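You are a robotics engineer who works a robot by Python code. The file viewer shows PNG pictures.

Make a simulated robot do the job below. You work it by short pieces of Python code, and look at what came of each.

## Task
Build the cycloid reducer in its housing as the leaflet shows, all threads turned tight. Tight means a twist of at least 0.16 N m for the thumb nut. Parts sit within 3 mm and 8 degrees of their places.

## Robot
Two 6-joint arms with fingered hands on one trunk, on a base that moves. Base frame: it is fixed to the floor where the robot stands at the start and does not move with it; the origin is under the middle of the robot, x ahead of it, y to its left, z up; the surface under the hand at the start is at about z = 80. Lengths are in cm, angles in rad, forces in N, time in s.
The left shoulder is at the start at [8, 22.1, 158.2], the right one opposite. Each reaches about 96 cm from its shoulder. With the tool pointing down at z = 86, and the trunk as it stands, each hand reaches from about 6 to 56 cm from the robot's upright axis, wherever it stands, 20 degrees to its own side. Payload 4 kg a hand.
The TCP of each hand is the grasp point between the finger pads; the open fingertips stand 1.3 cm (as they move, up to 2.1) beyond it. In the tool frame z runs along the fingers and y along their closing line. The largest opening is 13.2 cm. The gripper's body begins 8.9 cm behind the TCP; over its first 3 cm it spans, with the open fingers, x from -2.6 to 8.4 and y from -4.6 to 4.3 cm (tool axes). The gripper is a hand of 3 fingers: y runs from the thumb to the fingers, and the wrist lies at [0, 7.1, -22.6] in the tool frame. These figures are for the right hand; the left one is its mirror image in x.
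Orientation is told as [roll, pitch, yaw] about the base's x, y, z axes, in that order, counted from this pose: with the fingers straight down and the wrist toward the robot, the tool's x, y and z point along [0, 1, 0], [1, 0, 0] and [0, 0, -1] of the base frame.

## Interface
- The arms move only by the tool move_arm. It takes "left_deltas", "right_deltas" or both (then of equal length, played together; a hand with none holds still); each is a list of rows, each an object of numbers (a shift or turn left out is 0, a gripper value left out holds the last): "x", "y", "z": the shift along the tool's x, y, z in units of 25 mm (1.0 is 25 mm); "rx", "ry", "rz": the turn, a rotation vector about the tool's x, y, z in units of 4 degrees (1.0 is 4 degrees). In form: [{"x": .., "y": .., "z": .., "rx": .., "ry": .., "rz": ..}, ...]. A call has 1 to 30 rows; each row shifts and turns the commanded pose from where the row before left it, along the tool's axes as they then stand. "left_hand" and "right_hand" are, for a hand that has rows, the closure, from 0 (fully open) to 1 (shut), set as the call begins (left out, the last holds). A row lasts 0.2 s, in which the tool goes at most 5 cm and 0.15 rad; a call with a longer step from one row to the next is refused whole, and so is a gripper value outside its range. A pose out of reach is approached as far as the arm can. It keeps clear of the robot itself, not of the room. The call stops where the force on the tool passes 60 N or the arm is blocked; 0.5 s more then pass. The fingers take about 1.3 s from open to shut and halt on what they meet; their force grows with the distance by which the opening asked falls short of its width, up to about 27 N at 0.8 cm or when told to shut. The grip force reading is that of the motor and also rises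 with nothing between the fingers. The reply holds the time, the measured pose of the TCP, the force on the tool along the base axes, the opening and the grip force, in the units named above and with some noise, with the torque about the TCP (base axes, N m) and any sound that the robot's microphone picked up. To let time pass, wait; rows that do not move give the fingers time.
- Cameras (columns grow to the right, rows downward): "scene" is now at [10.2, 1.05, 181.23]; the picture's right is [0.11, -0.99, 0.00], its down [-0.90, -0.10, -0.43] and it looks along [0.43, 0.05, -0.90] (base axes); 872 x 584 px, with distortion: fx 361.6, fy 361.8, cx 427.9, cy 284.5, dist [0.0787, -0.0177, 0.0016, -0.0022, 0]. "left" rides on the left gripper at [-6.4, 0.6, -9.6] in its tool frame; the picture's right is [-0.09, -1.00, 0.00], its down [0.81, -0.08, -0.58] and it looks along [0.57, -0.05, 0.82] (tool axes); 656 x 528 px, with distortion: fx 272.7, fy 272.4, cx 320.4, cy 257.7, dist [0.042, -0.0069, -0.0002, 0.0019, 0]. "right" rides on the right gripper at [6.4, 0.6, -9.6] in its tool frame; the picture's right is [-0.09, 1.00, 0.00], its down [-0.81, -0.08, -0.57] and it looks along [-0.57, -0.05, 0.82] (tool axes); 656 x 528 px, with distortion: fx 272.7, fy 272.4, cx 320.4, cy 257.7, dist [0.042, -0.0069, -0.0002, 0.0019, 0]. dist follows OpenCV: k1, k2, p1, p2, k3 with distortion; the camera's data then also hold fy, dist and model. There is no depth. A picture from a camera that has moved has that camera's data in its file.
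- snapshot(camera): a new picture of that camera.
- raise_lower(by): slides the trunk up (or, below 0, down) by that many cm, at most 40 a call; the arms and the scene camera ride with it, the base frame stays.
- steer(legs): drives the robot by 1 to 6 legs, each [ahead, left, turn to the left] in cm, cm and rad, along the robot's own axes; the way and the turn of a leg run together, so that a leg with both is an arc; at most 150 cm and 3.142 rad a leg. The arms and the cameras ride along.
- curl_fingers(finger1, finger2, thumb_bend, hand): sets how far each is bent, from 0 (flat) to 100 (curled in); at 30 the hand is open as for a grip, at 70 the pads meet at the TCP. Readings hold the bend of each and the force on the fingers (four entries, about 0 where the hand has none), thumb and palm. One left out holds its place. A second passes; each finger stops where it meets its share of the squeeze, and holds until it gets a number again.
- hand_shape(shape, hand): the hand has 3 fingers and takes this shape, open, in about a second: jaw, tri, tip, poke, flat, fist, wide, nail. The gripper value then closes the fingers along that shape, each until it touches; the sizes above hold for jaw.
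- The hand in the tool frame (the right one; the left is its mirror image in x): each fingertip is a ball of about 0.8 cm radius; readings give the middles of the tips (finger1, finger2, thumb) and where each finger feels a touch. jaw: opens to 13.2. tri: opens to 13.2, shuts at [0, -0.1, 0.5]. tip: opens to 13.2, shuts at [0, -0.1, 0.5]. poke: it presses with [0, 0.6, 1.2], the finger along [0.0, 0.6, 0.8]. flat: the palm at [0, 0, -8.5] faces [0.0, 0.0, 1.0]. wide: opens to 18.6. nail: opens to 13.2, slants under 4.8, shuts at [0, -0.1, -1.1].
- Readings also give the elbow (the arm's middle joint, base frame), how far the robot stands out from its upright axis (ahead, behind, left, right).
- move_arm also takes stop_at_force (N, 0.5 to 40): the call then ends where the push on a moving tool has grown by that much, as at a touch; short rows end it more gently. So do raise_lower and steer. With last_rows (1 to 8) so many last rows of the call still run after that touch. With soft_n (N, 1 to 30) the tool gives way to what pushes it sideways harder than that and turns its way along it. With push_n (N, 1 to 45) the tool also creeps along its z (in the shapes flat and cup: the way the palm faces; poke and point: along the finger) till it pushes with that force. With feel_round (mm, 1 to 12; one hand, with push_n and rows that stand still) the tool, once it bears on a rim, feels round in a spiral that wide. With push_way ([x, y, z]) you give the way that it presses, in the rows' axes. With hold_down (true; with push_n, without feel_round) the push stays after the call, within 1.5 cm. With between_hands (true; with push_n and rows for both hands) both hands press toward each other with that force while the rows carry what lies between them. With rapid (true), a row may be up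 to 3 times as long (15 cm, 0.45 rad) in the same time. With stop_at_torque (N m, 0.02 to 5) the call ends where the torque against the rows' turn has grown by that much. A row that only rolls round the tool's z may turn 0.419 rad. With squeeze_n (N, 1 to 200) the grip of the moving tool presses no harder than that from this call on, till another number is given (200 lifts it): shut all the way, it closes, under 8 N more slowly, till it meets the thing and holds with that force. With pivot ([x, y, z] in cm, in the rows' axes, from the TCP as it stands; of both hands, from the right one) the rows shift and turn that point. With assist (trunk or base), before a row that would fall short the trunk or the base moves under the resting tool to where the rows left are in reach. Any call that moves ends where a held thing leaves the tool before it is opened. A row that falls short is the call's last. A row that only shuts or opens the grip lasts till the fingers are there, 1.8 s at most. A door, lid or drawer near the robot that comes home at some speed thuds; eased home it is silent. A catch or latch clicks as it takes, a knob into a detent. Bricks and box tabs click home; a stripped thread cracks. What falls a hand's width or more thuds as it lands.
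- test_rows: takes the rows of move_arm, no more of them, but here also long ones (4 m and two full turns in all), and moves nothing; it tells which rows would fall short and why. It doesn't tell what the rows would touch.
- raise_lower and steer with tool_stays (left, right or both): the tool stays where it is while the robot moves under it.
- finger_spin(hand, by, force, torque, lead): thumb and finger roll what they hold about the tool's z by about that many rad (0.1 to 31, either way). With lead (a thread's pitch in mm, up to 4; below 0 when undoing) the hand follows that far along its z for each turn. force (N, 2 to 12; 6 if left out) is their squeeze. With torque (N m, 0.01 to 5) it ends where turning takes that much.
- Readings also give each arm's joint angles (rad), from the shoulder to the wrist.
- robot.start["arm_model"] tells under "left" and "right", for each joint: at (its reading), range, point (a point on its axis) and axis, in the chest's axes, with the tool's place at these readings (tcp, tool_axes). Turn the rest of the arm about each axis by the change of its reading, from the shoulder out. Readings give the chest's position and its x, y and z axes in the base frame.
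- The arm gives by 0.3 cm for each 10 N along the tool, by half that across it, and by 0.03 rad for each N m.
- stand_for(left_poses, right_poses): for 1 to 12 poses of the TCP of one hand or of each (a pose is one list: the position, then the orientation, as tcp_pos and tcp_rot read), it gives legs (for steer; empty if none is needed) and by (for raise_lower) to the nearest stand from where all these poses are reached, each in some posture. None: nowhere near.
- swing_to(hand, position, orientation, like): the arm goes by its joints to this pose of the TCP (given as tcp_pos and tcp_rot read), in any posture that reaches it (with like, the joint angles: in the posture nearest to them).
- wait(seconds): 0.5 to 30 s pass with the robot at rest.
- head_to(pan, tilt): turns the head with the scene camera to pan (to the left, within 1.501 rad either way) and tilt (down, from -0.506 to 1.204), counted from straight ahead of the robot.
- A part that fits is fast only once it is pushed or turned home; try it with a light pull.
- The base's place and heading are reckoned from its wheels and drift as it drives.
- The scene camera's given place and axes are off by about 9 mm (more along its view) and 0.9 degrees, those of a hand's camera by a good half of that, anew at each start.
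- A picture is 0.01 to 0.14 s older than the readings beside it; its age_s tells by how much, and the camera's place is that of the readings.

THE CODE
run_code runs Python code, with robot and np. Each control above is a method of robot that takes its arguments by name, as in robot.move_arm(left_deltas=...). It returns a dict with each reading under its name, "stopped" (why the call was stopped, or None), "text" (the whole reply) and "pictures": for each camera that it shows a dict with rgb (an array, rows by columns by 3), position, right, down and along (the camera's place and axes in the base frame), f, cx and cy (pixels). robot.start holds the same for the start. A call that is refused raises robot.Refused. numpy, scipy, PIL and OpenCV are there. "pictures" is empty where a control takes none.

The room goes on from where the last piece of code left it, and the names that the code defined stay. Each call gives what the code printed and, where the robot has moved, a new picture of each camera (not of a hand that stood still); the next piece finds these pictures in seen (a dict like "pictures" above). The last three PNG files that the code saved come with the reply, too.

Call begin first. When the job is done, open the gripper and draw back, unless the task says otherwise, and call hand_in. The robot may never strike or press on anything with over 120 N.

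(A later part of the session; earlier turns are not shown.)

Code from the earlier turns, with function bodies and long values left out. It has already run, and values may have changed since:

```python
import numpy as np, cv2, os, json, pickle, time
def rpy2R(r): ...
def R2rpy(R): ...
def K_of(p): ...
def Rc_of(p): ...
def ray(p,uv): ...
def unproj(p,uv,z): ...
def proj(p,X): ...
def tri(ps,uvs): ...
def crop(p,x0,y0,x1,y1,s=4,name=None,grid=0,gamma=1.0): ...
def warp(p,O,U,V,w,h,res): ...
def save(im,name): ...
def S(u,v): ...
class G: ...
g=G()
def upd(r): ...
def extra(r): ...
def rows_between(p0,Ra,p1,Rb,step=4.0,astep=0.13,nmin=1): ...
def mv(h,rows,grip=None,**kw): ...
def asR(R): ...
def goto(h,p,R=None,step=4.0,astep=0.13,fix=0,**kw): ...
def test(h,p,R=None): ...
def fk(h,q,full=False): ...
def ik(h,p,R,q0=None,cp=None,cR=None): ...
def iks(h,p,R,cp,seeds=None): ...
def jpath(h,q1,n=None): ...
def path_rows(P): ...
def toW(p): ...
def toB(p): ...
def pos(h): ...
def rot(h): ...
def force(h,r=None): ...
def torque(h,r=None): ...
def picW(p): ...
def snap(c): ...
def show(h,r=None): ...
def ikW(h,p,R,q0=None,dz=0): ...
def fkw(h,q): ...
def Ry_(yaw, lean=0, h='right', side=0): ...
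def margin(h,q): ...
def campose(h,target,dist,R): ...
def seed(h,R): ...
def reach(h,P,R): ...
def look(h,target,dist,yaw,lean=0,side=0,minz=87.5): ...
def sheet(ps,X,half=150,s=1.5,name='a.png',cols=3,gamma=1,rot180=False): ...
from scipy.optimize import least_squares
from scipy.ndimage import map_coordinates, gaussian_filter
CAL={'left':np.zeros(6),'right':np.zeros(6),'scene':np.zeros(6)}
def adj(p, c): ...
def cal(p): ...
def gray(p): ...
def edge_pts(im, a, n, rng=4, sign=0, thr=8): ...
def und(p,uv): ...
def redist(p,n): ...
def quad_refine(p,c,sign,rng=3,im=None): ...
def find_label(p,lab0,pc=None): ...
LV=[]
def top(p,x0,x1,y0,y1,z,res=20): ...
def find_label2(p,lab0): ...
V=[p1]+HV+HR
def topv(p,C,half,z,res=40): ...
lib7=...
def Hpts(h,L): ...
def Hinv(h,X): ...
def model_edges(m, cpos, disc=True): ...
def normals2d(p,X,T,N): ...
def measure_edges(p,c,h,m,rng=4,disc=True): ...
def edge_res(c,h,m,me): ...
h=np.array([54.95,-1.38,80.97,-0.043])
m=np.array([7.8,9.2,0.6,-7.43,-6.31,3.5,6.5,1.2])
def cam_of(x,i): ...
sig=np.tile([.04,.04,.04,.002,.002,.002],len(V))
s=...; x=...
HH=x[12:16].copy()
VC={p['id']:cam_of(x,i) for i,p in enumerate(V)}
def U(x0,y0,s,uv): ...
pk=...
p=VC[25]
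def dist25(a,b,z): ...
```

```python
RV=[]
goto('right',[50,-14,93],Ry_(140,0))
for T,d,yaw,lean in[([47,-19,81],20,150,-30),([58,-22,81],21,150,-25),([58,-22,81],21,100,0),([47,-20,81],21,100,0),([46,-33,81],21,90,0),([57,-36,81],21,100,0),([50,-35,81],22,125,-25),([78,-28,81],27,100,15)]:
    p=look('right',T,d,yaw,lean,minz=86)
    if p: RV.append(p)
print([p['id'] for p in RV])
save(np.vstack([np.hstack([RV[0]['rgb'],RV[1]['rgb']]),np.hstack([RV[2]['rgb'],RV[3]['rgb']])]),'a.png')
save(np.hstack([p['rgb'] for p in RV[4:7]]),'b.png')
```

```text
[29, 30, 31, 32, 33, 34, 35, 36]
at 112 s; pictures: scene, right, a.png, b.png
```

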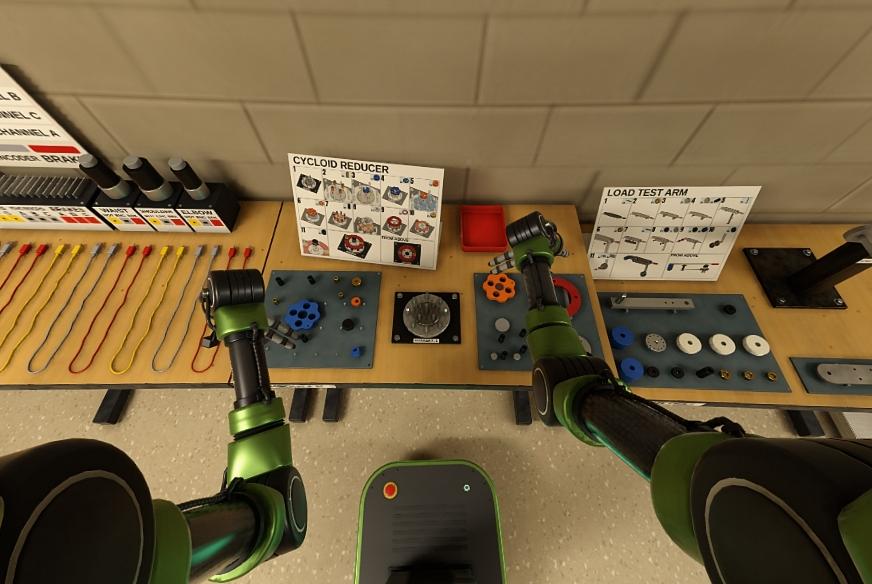

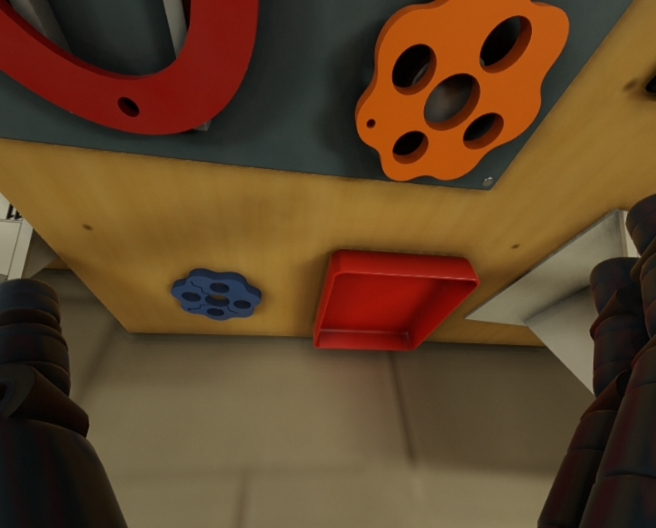

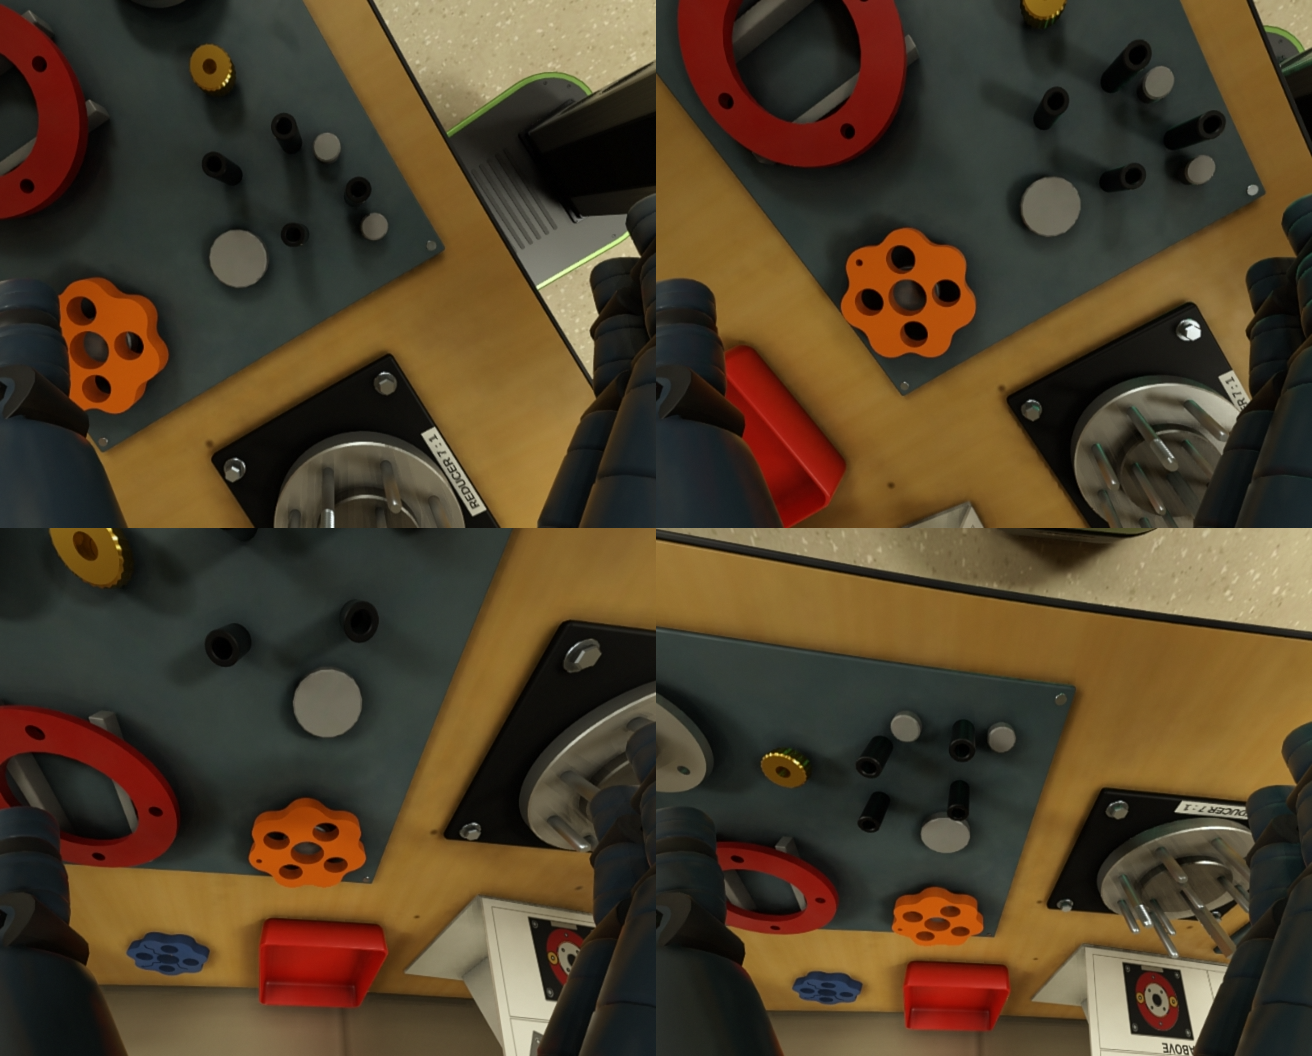

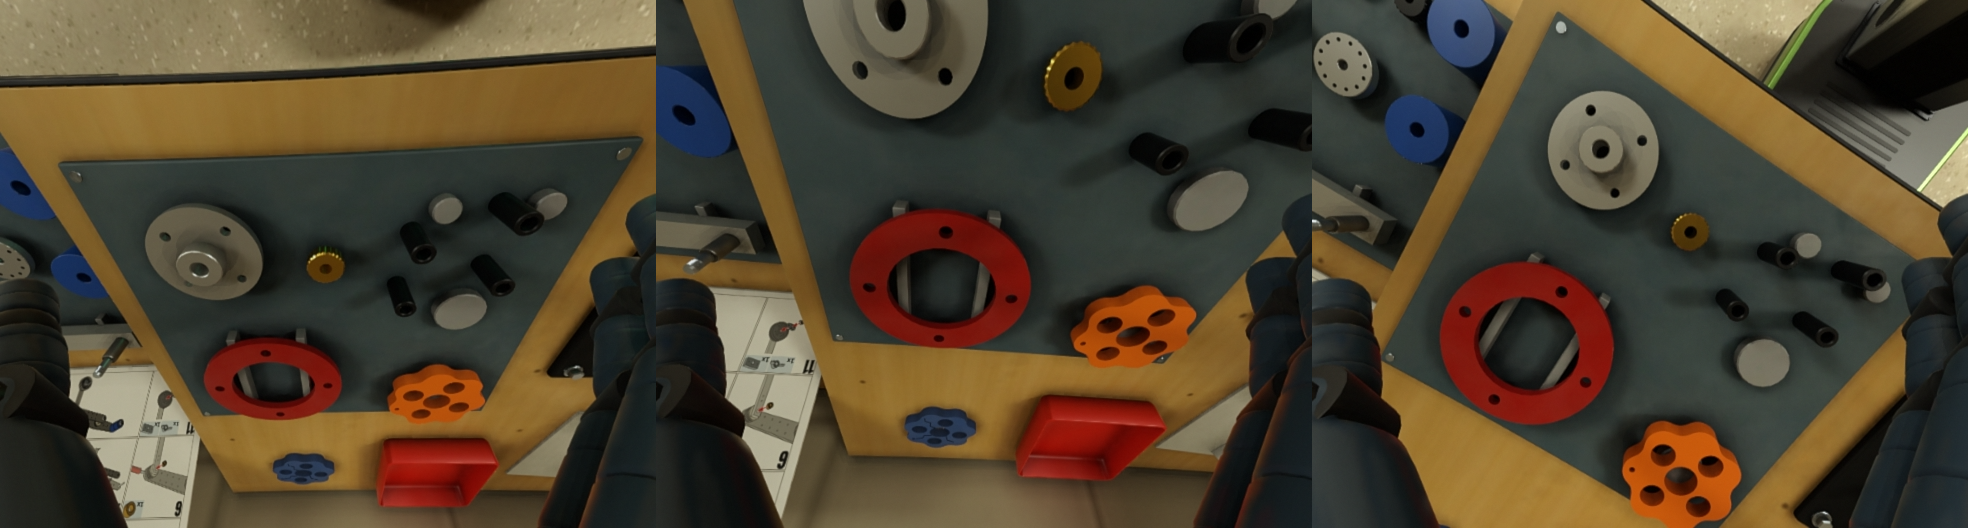

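```python
goto('right',[48,-32,95],Ry_(110,0))
SH={}
for shp in('jaw','tri','tip','nail'):
    upd(robot.hand_shape(shape=shp,hand='left'))
    print(shp,'open',g.st['left_gripper_width'],g.st['left_fingertips'],g.st['left_bend'])
    for c in(0.6,0.8,0.9):
        r=mv('left',[{}],c)
        print('  ',c,r['left_gripper_width'],r['left_fingertips'],r['left_bend'],r['t'])
        SH[shp,c]=snap('left')
ims=[]
for shp in('jaw','tri','tip','nail'):
    p=SH[shp,0.9];c=cal(p);im=p['rgb'].copy()
    ims.append(crop(p,170,130,470,430,2.3,gamma=0.7))
    for t in p['tips']+[[0,0,0]]:
        uv=(proj(c,p['tcp']+p['R']@t)-[170,130]+.5)*2.3;cv2.circle(ims[-1],tuple(int(a) for a in uv),3,(255,0,0),-1)
save(np.vstack([np.hstack(ims[:2]),np.hstack(ims[2:])]),'a.png')
crop(RV[7],140,240,300,340,6,'b.png')
```

```text
jaw open 13.22 [[-1.23, 7.51, 0.49], [1.21, 7.49, 0.48], [0.03, -7.64, 0.4]] [29.0, 29.0, 24.0]
   0.6 5.2 [[-1.19, 3.41, 0.49], [1.21, 3.35, 0.53], [0.01, -3.45, 0.41]] [54.0, 54.0, 54.0] 116.8
   0.8 2.52 [[-1.23, 2.07, 0.58], [1.17, 2.09, 0.48], [0.04, -2.19, 0.42]] [62.0, 62.0, 62.0] 117.9
   0.9 1.22 [[-1.16, 1.39, 0.53], [1.13, 1.39, 0.51], [0.01, -1.5, 0.39]] [66.0, 66.0, 66.0] 119.1
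tri open 13.08 [[-1.17, 7.17, 0.56], [1.14, 7.22, 0.57], [0.03, -7.34, 0.37]] [31.0, 31.0, 30.0]
   0.6 5.2 [[-1.16, 3.44, 0.42], [1.24, 3.4, 0.5], [-0.04, -3.51, 0.39]] [55.0, 55.0, 54.0] 122.1
   0.8 2.43 [[-1.16, 2.02, 0.5], [1.19, 2.02, 0.53], [-0.02, -2.25, 0.31]] [62.0, 62.0, 63.0] 123.4
   0.9 1.27 [[-1.18, 1.45, 0.48], [1.2, 1.49, 0.5], [-0.04, -1.61, 0.42]] [66.0, 66.0, 66.0] 124.3
tip open 12.99 [[-1.19, 7.25, 0.6], [1.2, 7.21, 0.6], [-0.01, -7.45, 0.36]] [31.0, 31.0, 31.0]
   0.6 5.17 [[-1.18, 3.46, 0.55], [1.18, 3.4, 0.55], [0.04, -3.42, 0.42]] [54.0, 54.0, 54.0] 126.8
   0.8 2.65 [[-1.21, 1.9, 0.5], [1.2, 1.99, 0.51], [-0.01, -2.19, 0.4]] [63.0, 63.0, 62.0] 128.1
   0.9 1.24 [[-1.21, 1.4, 0.54], [1.14, 1.51, 0.52], [0.04, -1.54, 0.37]] [67.0, 67.0, 66.0] 129.2
nail open 13.1 [[-1.2, 7.18, 0.61], [1.16, 7.21, 0.61], [0.0, -7.39, 0.52]] [31.0, 31.0, 30.0]
   0.6 5.32 [[-1.26, 3.13, -0.68], [1.23, 3.11, -0.71], [-0.02, -3.21, -0.9]] [59.0, 59.0, 48.0] 132.0
   0.8 2.68 [[-1.19, 2.15, -1.14], [1.22, 2.12, -1.08], [-0.05, -2.27, -1.23]] [67.0, 67.0, 48.0] 133.2
   0.9 1.25 [[-1.17, 1.37, -1.12], [1.26, 1.37, -1.05], [0.02, -1.43, -1.24]] [72.0, 72.0, 53.0] 134.5
at 134 s; pictures: scene, right, left, a.png, b.png
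```

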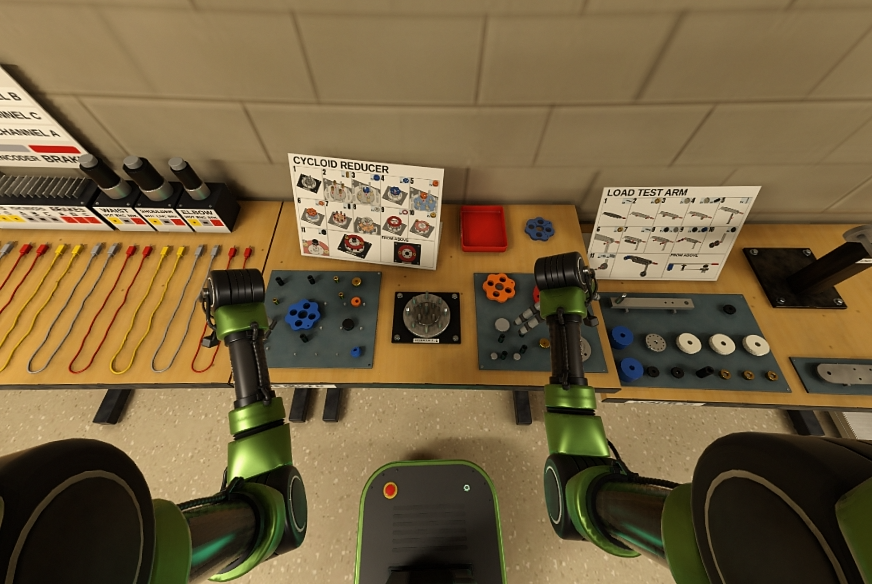

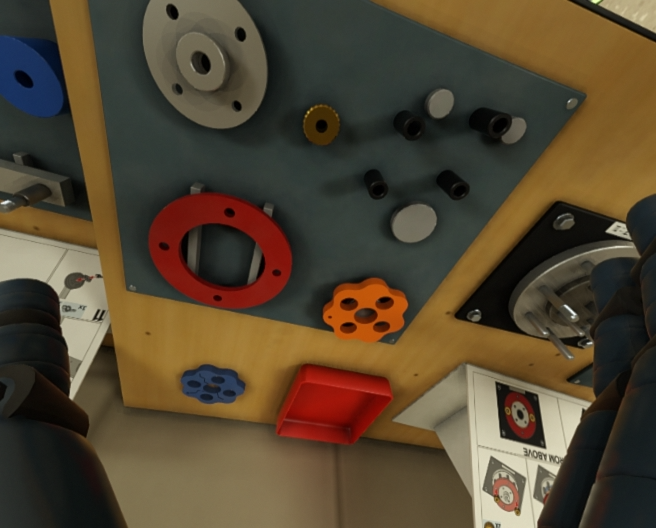

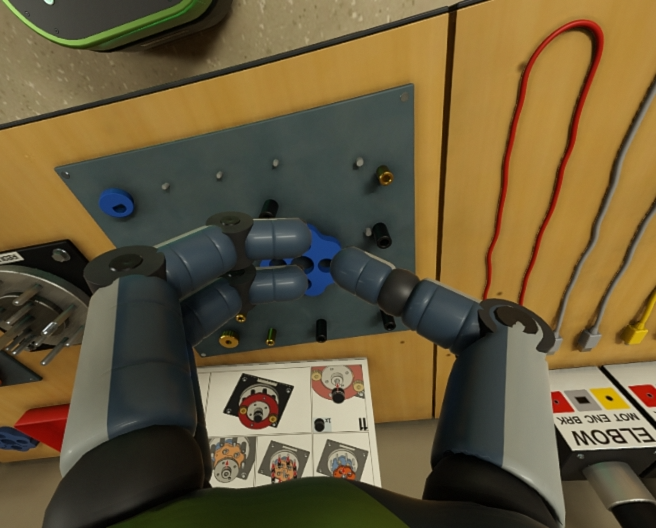

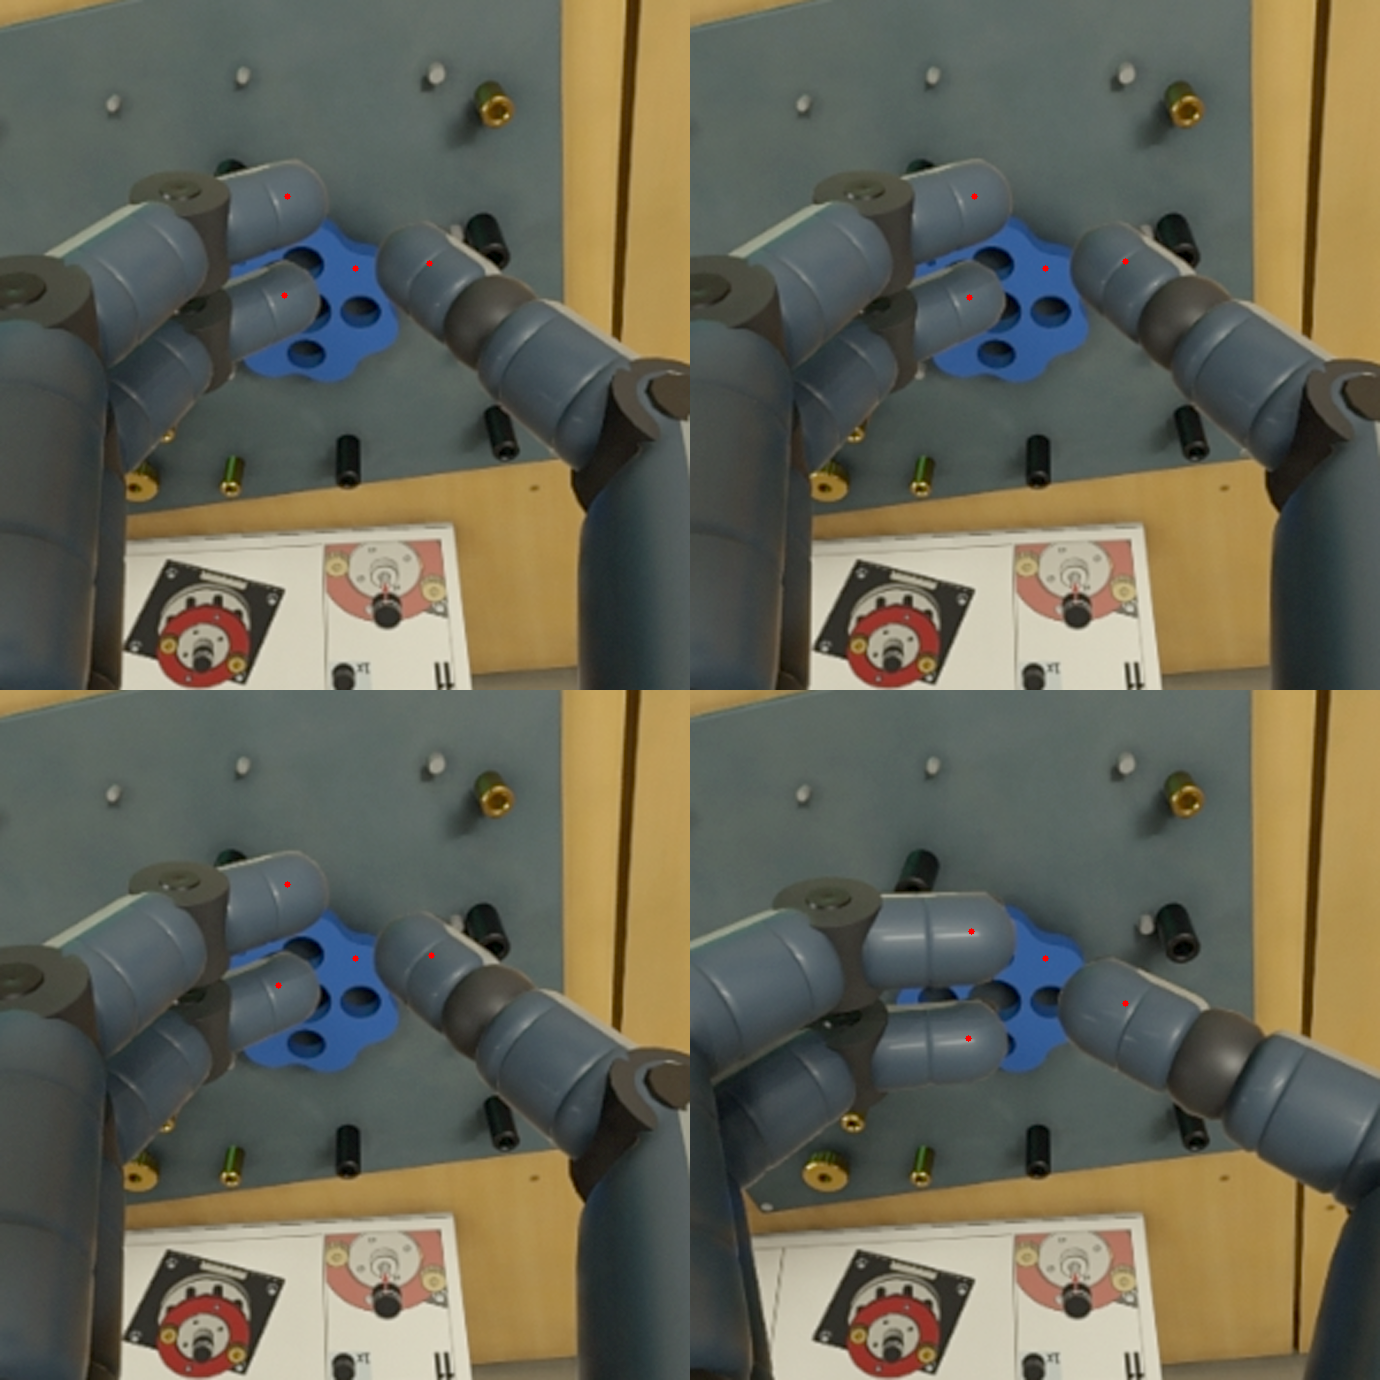

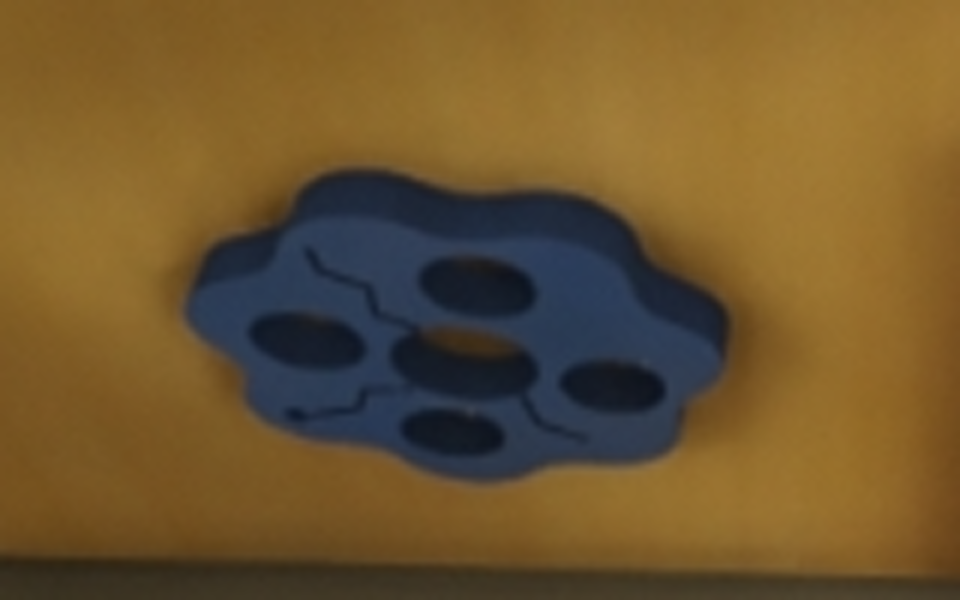

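```python
lib8=r'''
def chan(p,k):
    key='ch_'+k
    if key not in p:
        im=p['rgb'].astype(float);R,G_,B=im[...,0],im[...,1],im[...,2]
        p[key]={'brass':(R+G_)/2-B,'black':-im.mean(2),'blue':B-R,'orange':R-B,'red':R-G_,'grey':im.mean(2),'blueb':B,'or':R}[k]
    return p[key]
def basis(a):
    a=np.array(a,float);a/=np.linalg.norm(a);u=np.cross([0,1,0],a);u/=np.linalg.norm(u);return u,np.cross(a,u),a
def cyl_sil(cpos,top,axis,r,h,n=40,ns=10,sel=None):
    u,v,a=basis(axis);d=np.array(cpos)-top;du,dv=d@u,d@v;D=np.hypot(du,dv);ph=np.arctan2(dv,du)
    al=np.arccos(min(r/max(D,1e-6),1))
    an=np.arange(n)*2*np.pi/n;N=np.outer(np.cos(an),u)+np.outer(np.sin(an),v);T=np.cross(a,N)
    near=(N@d>r) if sel is None else sel
    P=top+r*N-np.outer(near*h,a);kind=near*1
    Ps=[P];Ts=[T];Ns=[N];K=[kind]
    for sg in(1,-1):
        nn=np.cos(ph+sg*al)*u+np.sin(ph+sg*al)*v
        Ps.append(top+r*nn-np.outer(np.linspace(.08,.92,ns)*h,a));Ts.append(np.tile(a,(ns,1)));Ns.append(np.tile(nn,(ns,1)));K.append(np.full(ns,2 if D>r*3 else -1))
    return np.vstack(Ps),np.vstack(Ts),np.vstack(Ns),np.concatenate(K),near
def finger_mask(p):
    # pixels covered by this hand's own fingers (rough)
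    m=np.zeros(p['rgb'].shape[:2],np.uint8)
    if 'tips' not in p: return m
    for i,t in enumerate(p['tips']):
        t=np.array(t);sg=np.sign(t[1]) if abs(t[1])>.05 else (1 if i<2 else -1)
        w=abs(t[1]);mid=np.array([t[0],sg*(min(w+3.3,max(w,4.6+w*.35))),t[2]-3.3]);base=np.array([t[0],sg*3.3,-9.5])
        for a,b,r0,r1 in((t,mid,.9,1.3),(mid,base,1.3,1.6)):
            for s in np.linspace(0,1,14):
                X=p['tcp']+p['R']@(a+(b-a)*s);d=np.linalg.norm(X-p['position']);uv=proj(p,X)
                if uv[0]>-5000: cv2.circle(m,(int(uv[0]),int(uv[1])),int((r0+(r1-r0)*s)/max((X-p['position'])@p['along'],1)*272),1,-1)
    return m
def fit_cyl(ps,top,r,h,ch,free='xyzrh',axis=(0,0,1),rngs=(7,4,2.5),thr=3,kinds=(0,1,2),mask=True,zb=None,prior=None,verbose=True,pick=None):
    v=np.r_[top,r,h,axis[0]/axis[2],axis[1]/axis[2]].astype(float);names='xyzrhab';idx=[names.index(c) for c in free];v0=v.copy()
    def full(x):
        w=v.copy();w[idx]=x
        if zb is not None: w[4]=w[2]-zb
        return w
    for rng in rngs:
        M=[];w=full(v[idx])
        for p in ps:
            P,T,N,Kd,near=cyl_sil(p['position'],w[:3],[w[5],w[6],1],w[3],w[4])
            uv,n=normals2d(p,P,T,N);e,ok,st=edge_pts(chan(p,ch),uv,n,rng,-1,thr);ok&=np.isin(Kd,kinds)
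            if pick is not None: ok&=pick(p,P,N,Kd)
            if mask:
                if 'fm' not in p:p['fm']=finger_mask(p)
                ij=np.round(e).astype(int);ok&=p['fm'][ij[:,1].clip(0,p['fm'].shape[0]-1),ij[:,0].clip(0,p['fm'].shape[1]-1)]==0
            M.append((e[ok],n[ok],ok,near))
        def res(x,split=False):
            w=full(x);o=[]
            for p,(e,n,ok,near) in zip(ps,M):
                P=cyl_sil(p['position'],w[:3],[w[5],w[6],1],w[3],w[4],sel=near)[0][ok]
                o.append(((proj(p,P)-e)*n).sum(1) if ok.any() else np.zeros(0))
            if split: return o
            return np.concatenate(o+[(x-v0[idx])/(np.array(prior) if prior is not None else 3)])
        s=least_squares(res,v[idx],loss='soft_l1',f_scale=0.5,diff_step=None,x_scale=0.1);v=full(s.x)
    o=res(s.x,True)
    if verbose: print('top',v[:3],'r %.3f h %.2f zb %.2f'%(v[3],v[4],v[2]-v[4]),'tilt',np.degrees(v[5:]),[(len(a),round(float(np.median(np.abs(a))),2)) for a in o if len(a)])
    return v
def draw_pts(c,uv,x0,y0,s,col=(255,0,255),r=1):
    for u in np.reshape(uv,(-1,2)):
        if u[0]>-5000: cv2.circle(c,(int((u[0]-x0+.5)*s),int((u[1]-y0+.5)*s)),r,col,-1)
def tile(p,X,half=40,s=4,pts=None,gamma=.7,pts2=None):
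    uv=proj(p,X);x0,y0=int(uv[0]-half),int(uv[1]-half)
    M=np.array([[s,0,s*(.5-x0)-.5],[0,s,s*(.5-y0)-.5]],float)
    c=cv2.warpAffine(p['rgb'],M,(int(2*half*s),int(2*half*s)),flags=cv2.INTER_CUBIC);c=np.ascontiguousarray((255*(c/255.)**gamma).astype(np.uint8))
    if pts is not None: draw_pts(c,proj(p,pts),x0,y0,s)
    if pts2 is not None: draw_pts(c,proj(p,pts2),x0,y0,s,(0,255,0))
    cv2.putText(c,'%s (%d,%d) x%g'%(p.get('id'),x0,y0,s),(4,14),0,0.45,(255,255,0),1)
    return c
def grid(ims,cols,name='a.png'):
    ims=list(ims)
    while len(ims)%cols: ims.append(ims[0]*0)
    save(np.vstack([np.hstack(ims[i:i+cols]) for i in range(0,len(ims),cols)]),name)
def silpts(p,v):
    P,T,N,Kd,near=cyl_sil(p['position'],v[:3],[v[5],v[6],1],v[3],v[4]);return P[Kd>=0]
def circ(C,r,n=32,axis=(0,0,1)):
    u,v,a=basis(axis);an=np.arange(n)*2*np.pi/n;return np.array(C)+r*(np.outer(np.cos(an),u)+np.outer(np.sin(an),v))
def sees(p,X,mrg=25):
    uv=proj(p,X)
    if not(mrg<uv[0]<656-mrg and mrg<uv[1]<528-mrg): return False
    if 'fm' not in p:p['fm']=finger_mask(p)
    return p['fm'][int(uv[1]),int(uv[0])]==0
'''
open('lib8.py','w').write(lib8); exec(lib8)
LC=[cal(p) for p in LV];RC=[cal(p) for p in RV]
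T={}
T['s1']=tri([LC[0],LC[1],LC[2]],[(500,341),(1045-656,287),(313,848-528)])
T['s2']=tri([LC[1],LC[2]],[(1123-656,308),(341,888-528)])
T['s3']=tri([LC[4],LC[5],LC[6]],[(362,379),(1011-656,311),(426,329)])
T['s4']=tri([LC[4],LC[5],LC[6]],[(420,285),(1090-656,147),(373,177)])
T['r1']=tri([LC[4],LC[5],LC[6]],[(256,286),(858-656,141),(237,268)])
T['r2']=tri([LC[4],LC[5],LC[6]],[(386,347),(1043-656,252),(403,259)])
T['r3']=tri([LC[4],LC[5],LC[6]],[(351,420),(1000-656,370),(467,400)])
T['r4']=tri([LC[4],LC[5],LC[6]],[(268,417),(898-656,366),(368,455)])
T['r5']=tri([RC[0],RC[1]],[(283,125),(1137-656,52)])
T['r6']=tri([RC[0],RC[1]],[(358,188),(1211-656,124)])
T['r7']=tri([RC[0],RC[1]],[(214,164),(1055-656,100)])
T['r8']=tri([RC[0],RC[1]],[(294,235),(1132-656,176)])
T['oc']=tri([LC[0],LC[1],LC[2]],[(438,368),(989-656,316),(259,826-528)])
T['bc']=tri([LC[0],LC[1],LC[2]],[(266,268),(802-656,209),(160,587-528)])
T['knob']=tri([LC[0],LC[1],LC[2]],[(377,301),(920-656,246),(256,747-528)])
T['n1']=tri([LC[1],LC[2]],[(1062-656,362),(275,881-528)])
T['n2']=tri([RC[0],RC[3],RC[4]],[(209,66),(783-656,772-528),(325,268)])
for k,v in T.items():print(k,v)
```

```text
s1 (array([62.364, 22.826, 82.625]), [array([-0.2, -1.4]), array([0.8, 0. ]), array([-1.3,  0.3])])
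s2 (array([67.993, 24.811, 82.449]), [array([ 1. , -0.9]), array([-1.1, -0.2])])
s3 (array([61.379, 41.227, 82.533]), [array([-0.5,  0.3]), array([-0.8, -0.4]), array([ 1.2, -0.8])])
s4 (array([49.12 , 43.105, 82.639]), [array([-0.7,  0.6]), array([-2.5, -1.1]), array([ 2.1, -1.5])])
r1 (array([49.73 , 31.74 , 83.311]), [array([-1.5,  0.4]), array([-3. , -0.8]), array([ 3. , -1.5])])
r2 (array([55.163, 42.029, 83.413]), [array([0.3, 0.4]), array([-1.8, -0.5]), array([ 1. , -0.7])])
r3 (array([67.909, 41.177, 83.326]), [array([0.2, 0.6]), array([-1.4, -0.9]), array([ 1.3, -0.4])])
r4 (array([67.95 , 32.282, 83.455]), [array([-0.7,  0.7]), array([-1.9, -0.4]), array([ 2.4, -1.8])])
r5 (array([ 44.549, -26.669,  83.538]), [array([0.2, 1. ]), array([ 0.2, -1.2])])
r6 (array([ 43.   , -21.244,  83.446]), [array([0.2, 1.6]), array([ 0.2, -1.9])])
r7 (array([ 49.156, -27.267,  83.511]), [array([0.3, 1. ]), array([-0. , -1.1])])
r8 (array([ 47.675, -21.204,  83.367]), [array([0.1, 0.6]), array([-0. , -0.6])])
oc (array([60.545, 18.608, 81.622]), [array([ 0.8, -2.6]), array([0.8, 0.7]), array([-2.6,  0.1])])
bc (array([45.335, 17.661, 81.799]), [array([ 0.8, -1.4]), array([-0.4,  1.3]), array([-0.9, -0.4])])
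knob (array([53.41 , 20.202, 82.18 ]), [array([ 0.3, -1.2]), array([0.5, 0.3]), array([-1.5,  0.1])])
n1 (array([66.849, 18.953, 82.186]), [array([ 0.7, -0.6]), array([-0.8, -0. ])])
n2 (array([ 46.133, -32.614,  82.12 ]), [array([1. , 0.2]), array([ 0.5, -0.6]), array([-0.6,  1.3])])
at 134 s; pictures: none, as the robot has not moved
```

```python
PT={};ims=[]
for k in T:
    X=T[k][0];VV=LC if X[1]>0 else RC
    if k=='r1': VV=LC[3:]
    ps=[p for p in VV if sees(p,X) and np.linalg.norm(p['position']-X)<27]
    r,hh,ch={'s':(.57,2.2,'brass'),'r':(.7,2.7,'black'),'o':(1.25,1.2,'orange'),'b':(1.25,1.2,'blue'),'k':(1.4,1.8,'black'),'n':(1.25,1,'brass')}[k[0]]
    print(k,end=' ');PT[k]=fit_cyl(ps,X,r,hh,ch,'xyzrhab' if k=='bc' else 'xyzrh')
    ims+=[tile(p,X-[0,0,hh/2],36,3,silpts(p,PT[k])) for p in (ps[:1]+ps[-1:])]
grid(ims,7)
```

```text
s1 top [63.022 22.814 82.177] r 0.569 h 2.07 zb 80.11 tilt [0. 0.] [(60, 0.6), (47, 1.0), (59, 0.49), (45, 0.56)]
s2 top [67.949 24.76  82.428] r 0.575 h 1.78 zb 80.65 tilt [0. 0.] [(60, 0.49), (60, 0.78)]
s3 top [61.012 41.146 83.171] r 0.506 h 2.04 zb 81.13 tilt [0. 0.] [(56, 0.79), (60, 0.77)]
s4 top [49.174 43.174 82.649] r 0.553 h 1.95 zb 80.70 tilt [0. 0.] [(59, 0.5), (51, 0.8), (60, 1.11)]
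r1 top [49.865 31.733 83.171] r 0.750 h 2.68 zb 80.49 tilt [0. 0.] [(60, 0.48), (58, 0.32), (60, 0.36), (53, 1.3)]
r2 top [55.155 42.012 83.506] r 0.725 h 2.81 zb 80.69 tilt [0. 0.] [(60, 0.17), (55, 1.16), (52, 1.14)]
r3 top [67.941 41.254 83.433] r 0.726 h 2.85 zb 80.58 tilt [0. 0.] [(60, 0.1)]
r4 top [68.28  32.23  82.792] r 0.752 h 2.32 zb 80.47 tilt [0. 0.] [(48, 0.22), (54, 0.3)]
r5 top [ 44.504 -26.611  83.463] r 0.725 h 2.90 zb 80.56 tilt [0. 0.] [(60, 0.88), (59, 1.16), (60, 0.69), (58, 0.39), (52, 0.32), (48, 0.97)]
r6 top [ 42.999 -21.2    83.4  ] r 0.739 h 2.83 zb 80.57 tilt [0. 0.] [(55, 0.78), (60, 1.15), (55, 0.61), (58, 0.38), (53, 1.13)]
r7 top [ 49.107 -27.281  83.466] r 0.737 h 2.82 zb 80.65 tilt [0. 0.] [(60, 0.64), (60, 1.19), (60, 0.31), (60, 0.63), (60, 0.46), (60, 0.44), (60, 0.7)]
r8 top [ 47.661 -21.265  83.44 ] r 0.738 h 2.82 zb 80.62 tilt [0. 0.] [(60, 0.47), (60, 1.37), (38, 0.34), (60, 0.5), (60, 0.49), (60, 0.87)]
oc top [60.502 18.631 81.684] r 1.287 h 0.93 zb 80.76 tilt [0. 0.] [(60, 1.02), (60, 0.27), (60, 1.13)]
bc top [45.377 17.68  81.77 ] r 1.348 h 0.20 zb 81.57 tilt [-2.08  10.748] [(40, 1.32), (60, 0.79), (60, 0.39), (60, 0.71)]
knob top [53.438 20.293 82.279] r 1.486 h 1.66 zb 80.62 tilt [0. 0.] [(59, 1.55), (35, 1.12), (60, 0.21), (60, 0.42), (39, 1.33)]
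n1 top [66.751 18.886 82.181] r 1.284 h 0.06 zb 82.12 tilt [0. 0.] [(60, 0.39), (60, 0.77)]
n2 top [ 46.111 -32.631  82.034] r 1.298 h 0.05 zb 81.98 tilt [0. 0.] [(60, 0.64), (60, 0.38), (60, 0.93), (60, 0.24), (40, 0.77)]
at 134 s; pictures: a.png
```

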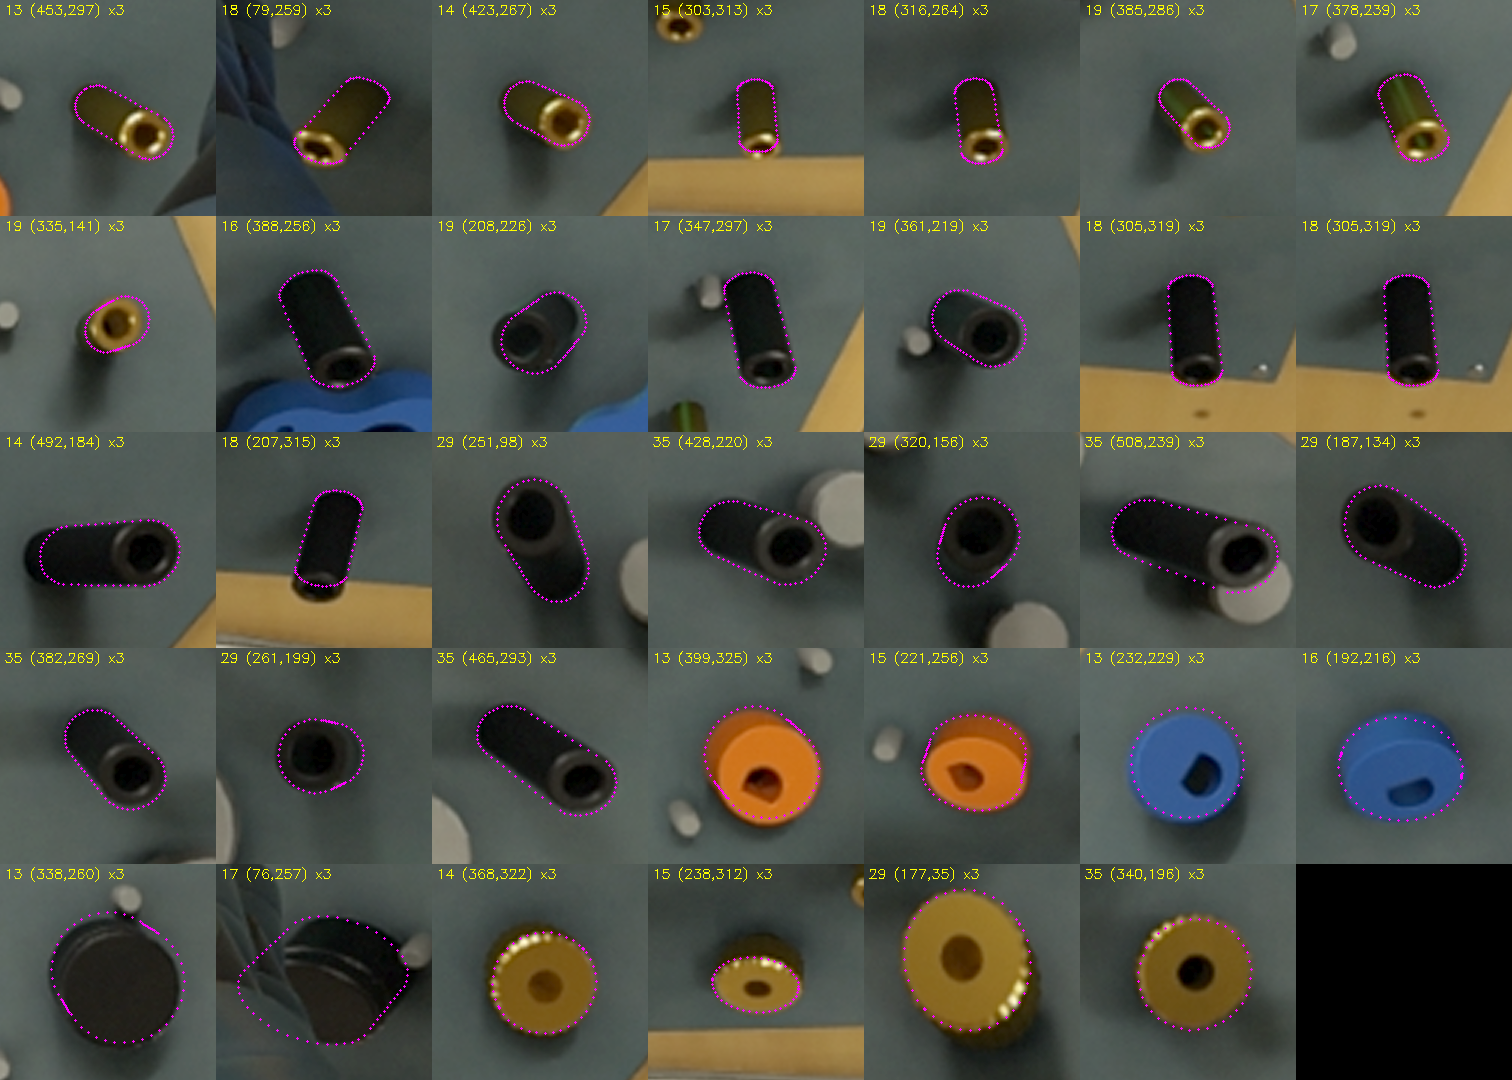

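```python
def toolpt(p,uv,xpl):
    c=cal(p);o=p['R'].T@(c['position']-p['tcp']);d=p['R'].T@ray(c,uv)[0];return o+d*(xpl-o[0])/d[0]
p=SH['jaw',0.9]
for nm,uv,xp in[('f distal',(178,190),-2.15),('f mid',(18,290),-2.25),('t ball',(487,322),0),('t joint',(668,395),-1.15)]:
    print(nm,toolpt(p,U(170,130,2.3,uv),xp))
print('cam in tool',p['R'].T@(cal(p)['position']-p['tcp']))
grid([crop(SH['jaw',c],0,100,656,528,1.4,gamma=.7) for c in(0.6,0.8,0.9)],2)
OUT={a:Hpts(HH,[2.67*np.cos(np.radians(a)),2.67*np.sin(np.radians(a)),4.95]) for a in(45,135,225,315)}
RING={a:Hpts(HH,[5.15*np.cos(np.radians(a)),5.15*np.sin(np.radians(a)),4.05 if a%90 else (5.05 if a%180==0 else 5.5)]) for a in range(0,360,45)}
for dz in(0,1,2,3):
  for z in(86.3,88.5,90.5):
    s=''
    for yaw in(-40,-45,-50,-55,-60,-70,-80,-190,-200):
        R=Ry_(yaw,0,'left');q,e=ikW('left',[57.37,.34,z],R,seed('left',R),dz);s+=' %d:%s'%(yaw,'%.2f'%margin('left',q) if e<1e-3 else '--')
    print(dz,z,s)
for k in('s1','s2','s3','s4','r1','r2','r3','r4'):
    X=T[k][0];print(k,[(y,round(reach('left',[X[0],X[1],X[2]],Ry_(y,0,'left')),2)) for y in(-60,-75,-90,-105,-120,-135,-150,-165)])
```

```text
f distal [-2.15   2.919 -1.493]
f mid [-2.25   4.048 -4.4  ]
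t ball [ 0.    -2.331 -1.429]
t joint [-1.15  -3.932 -4.228]
cam in tool [ -6.654   0.738 -10.169]
0 86.3  -40:-- -45:-- -50:-- -55:-- -60:-- -70:-- -80:0.37 -190:0.22 -200:--
0 88.5  -40:-- -45:-- -50:-- -55:0.24 -60:0.21 -70:0.22 -80:0.25 -190:0.20 -200:--
0 90.5  -40:0.07 -45:0.07 -50:0.08 -55:0.08 -60:0.09 -70:0.12 -80:0.17 -190:0.19 -200:--
1 86.3  -40:-- -45:-- -50:-- -55:-- -60:-- -70:-- -80:-- -190:0.23 -200:--
1 88.5  -40:-- -45:-- -50:-- -55:-- -60:-- -70:0.28 -80:0.29 -190:0.21 -200:--
1 90.5  -40:0.17 -45:0.15 -50:0.14 -55:0.14 -60:0.15 -70:0.17 -80:0.21 -190:0.20 -200:--
2 86.3  -40:-- -45:-- -50:-- -55:-- -60:-- -70:-- -80:-- -190:0.25 -200:--
2 88.5  -40:-- -45:-- -50:-- -55:-- -60:-- -70:-- -80:0.35 -190:0.22 -200:--
2 90.5  -40:-- -45:-- -50:-- -55:0.24 -60:0.21 -70:0.22 -80:0.25 -190:0.20 -200:--
3 86.3  -40:-- -45:-- -50:-- -55:-- -60:-- -70:-- -80:-- -190:0.26 -200:--
3 88.5  -40:-- -45:-- -50:-- -55:-- -60:-- -70:-- -80:0.18 -190:0.23 -200:--
3 90.5  -40:-- -45:-- -50:-- -55:-- -60:-- -70:0.28 -80:0.29 -190:0.21 -200:--
s1 [(-60, -1), (-75, -1), (-90, 0.45), (-105, 0.66), (-120, 0.79), (-135, 0.89), (-150, 0.69), (-165, 0.29)]
s2 [(-60, -1), (-75, -1), (-90, -1), (-105, -1), (-120, -1), (-135, 0.35), (-150, 0.53), (-165, 0.3)]
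s3 [(-60, -1), (-75, -1), (-90, 0.39), (-105, 0.61), (-120, 0.74), (-135, 0.63), (-150, 0.18), (-165, -1)]
s4 [(-60, 0.49), (-75, 0.63), (-90, 0.79), (-105, 0.95), (-120, 0.74), (-135, 0.37), (-150, -1), (-165, -1)]
r1 [(-60, 0.3), (-75, 0.44), (-90, 0.59), (-105, 0.76), (-120, 0.92), (-135, 0.7), (-150, 0.33), (-165, -1)]
r2 [(-60, 0.52), (-75, 0.64), (-90, 0.79), (-105, 0.94), (-120, 0.83), (-135, 0.48), (-150, 0.06), (-165, -1)]
r3 [(-60, -1), (-75, -1), (-90, -1), (-105, -1), (-120, -1), (-135, -1), (-150, -1), (-165, -1)]
r4 [(-60, -1), (-75, -1), (-90, -1), (-105, -1), (-120, -1), (-135, 0.46), (-150, 0.55), (-165, 0.04)]
at 134 s; pictures: a.png
```

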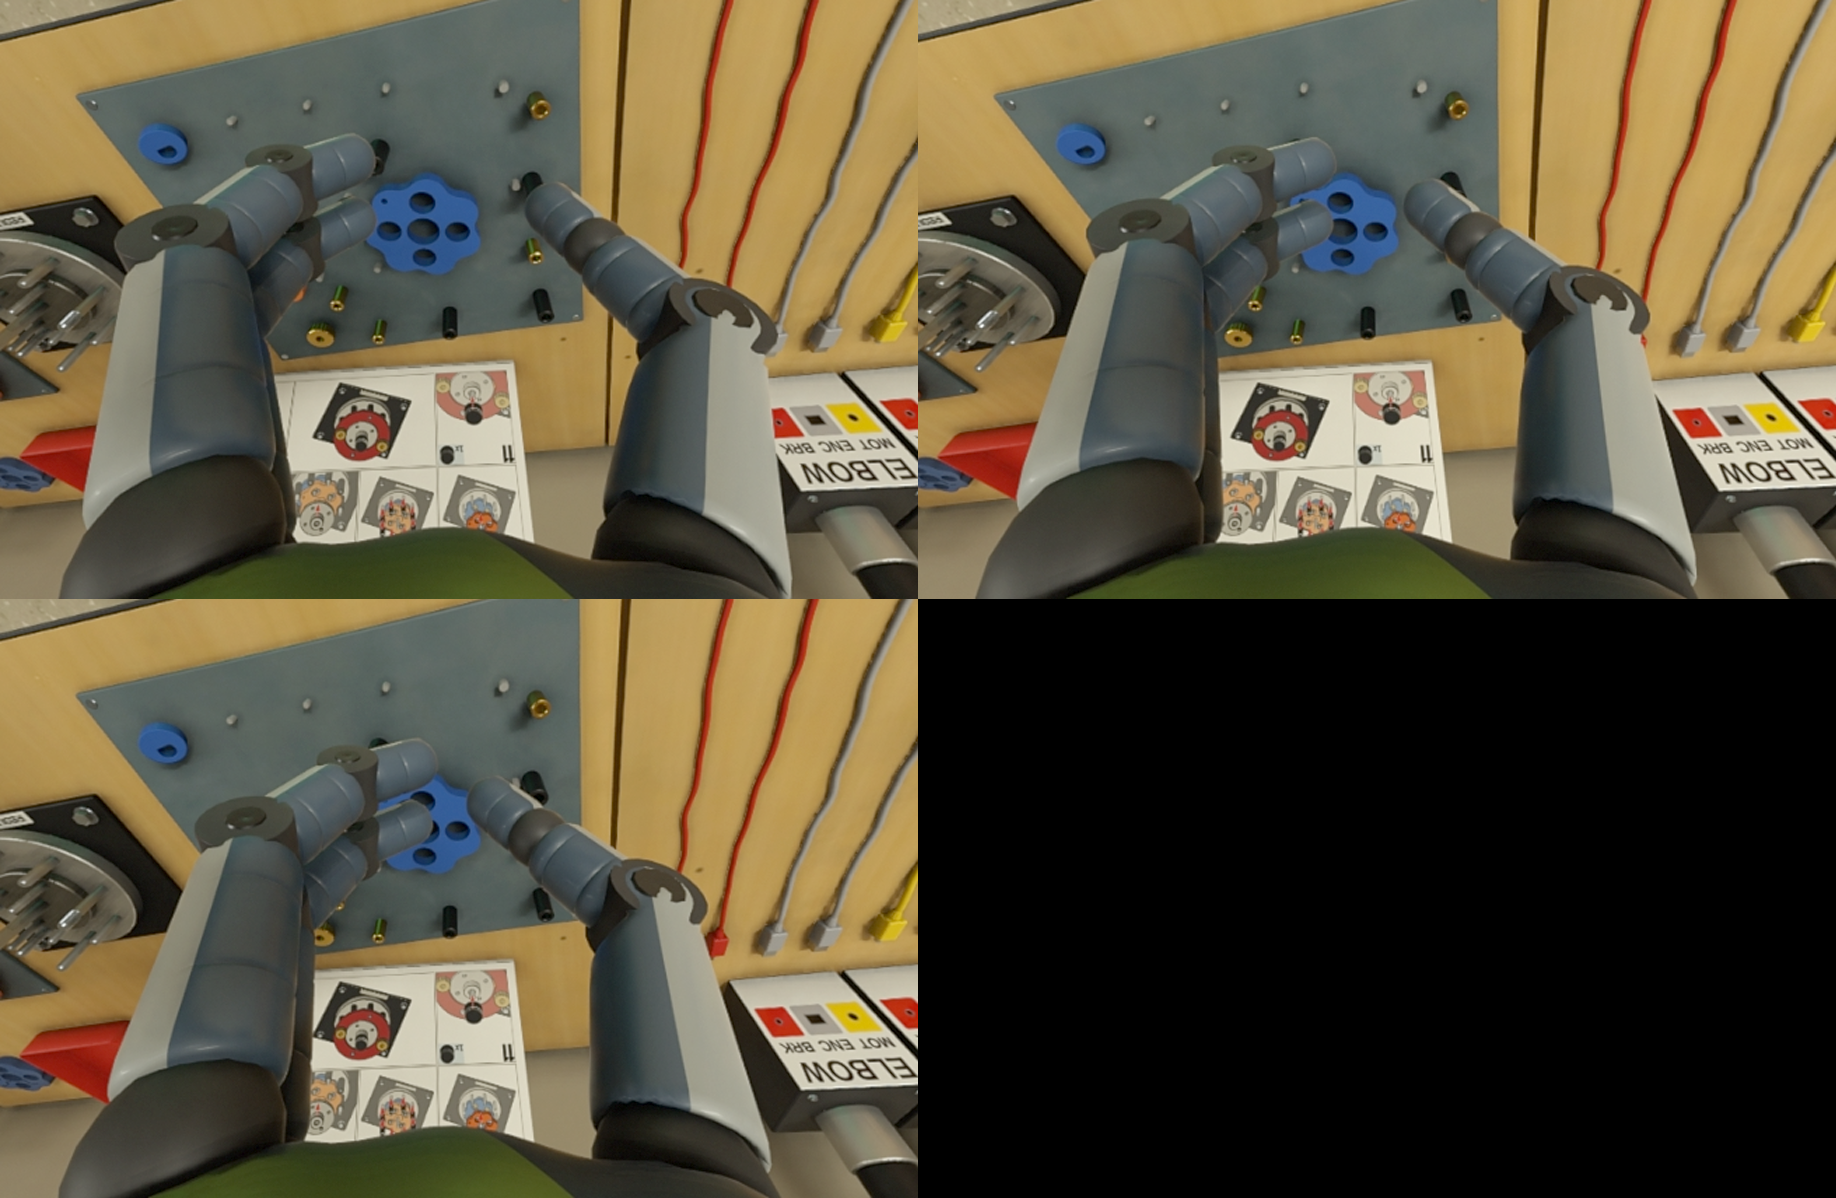

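```python
def rng_ok(h,P,dx,dz,zs):
    ok=[]
    for yaw in range(20,216,10):
        R=Ry_(yaw if h=='right' else -yaw,0,h);good=True
        for z in zs:
            q,e=ikW(h,[P[0]-dx,P[1],z],R,seed(h,R),dz)
            if e>1e-3 or margin(h,q)<0.06 or q[3]<0.72: good=False;break
        if good: ok.append(yaw)
    return (ok[0],ok[-1]) if ok else None
for dx in(0,6,10,13):
    for dz in(-2,1,4,7):
        print(dx,dz,'o45',rng_ok('left',[57.4,.3],dx,dz,(86.3,90.5)),'ctr',rng_ok('left',[55.4,-1.4],dx,dz,(85,91)),'r3',rng_ok('left',[68,41],dx,dz,(83,87)),'bc',rng_ok('left',[45.3,17.7],dx,dz,(81.7,87)),'bd',rng_ok('left',[55.5,33.5],dx,dz,(81.7,87)),'R ctr',rng_ok('right',[55.4,-1.4],dx,dz,(85,91)))
```

```text
0 -2 o45 (90, 190) ctr (90, 190) r3 None bc (80, 170) bd (50, 150) R ctr (90, 190)
0 1 o45 (110, 190) ctr (120, 190) r3 None bc (70, 170) bd (70, 150) R ctr (110, 190)
0 4 o45 (130, 190) ctr (140, 190) r3 None bc (60, 170) bd (100, 150) R ctr (130, 190)
0 7 o45 (160, 190) ctr (160, 190) r3 None bc (40, 170) bd (130, 150) R ctr (160, 190)
6 -2 o45 (100, 190) ctr (100, 200) r3 (100, 150) bc (80, 170) bd (50, 150) R ctr (100, 190)
6 1 o45 (90, 190) ctr (90, 200) r3 (130, 150) bc (70, 180) bd (40, 150) R ctr (90, 190)
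6 4 o45 (90, 190) ctr (90, 200) r3 None bc (60, 180) bd (40, 150) R ctr (90, 190)
6 7 o45 (120, 190) ctr (120, 200) r3 None bc (50, 180) bd (70, 150) R ctr (120, 200)
10 -2 o45 (100, 190) ctr (110, 200) r3 (70, 150) bc (80, 180) bd (50, 150) R ctr (110, 200)
10 1 o45 (90, 200) ctr (100, 200) r3 (90, 150) bc (80, 180) bd (40, 150) R ctr (100, 200)
10 4 o45 (80, 200) ctr (90, 200) r3 (120, 150) bc (70, 180) bd (30, 150) R ctr (90, 200)
10 7 o45 (80, 200) ctr (90, 200) r3 None bc (50, 180) bd (40, 150) R ctr (80, 200)
13 -2 o45 (110, 200) ctr (110, 200) r3 (50, 140) bc (90, 180) bd (50, 150) R ctr (110, 200)
13 1 o45 (100, 200) ctr (110, 200) r3 (70, 150) bc (80, 180) bd (50, 150) R ctr (100, 200)
13 4 o45 (90, 200) ctr (100, 200) r3 (90, 150) bc (70, 180) bd (30, 150) R ctr (100, 200)
13 7 o45 (80, 200) ctr (80, 200) r3 (120, 150) bc (60, 180) bd (20, 150) R ctr (80, 200)
at 134 s; pictures: none, as the robot has not moved
```

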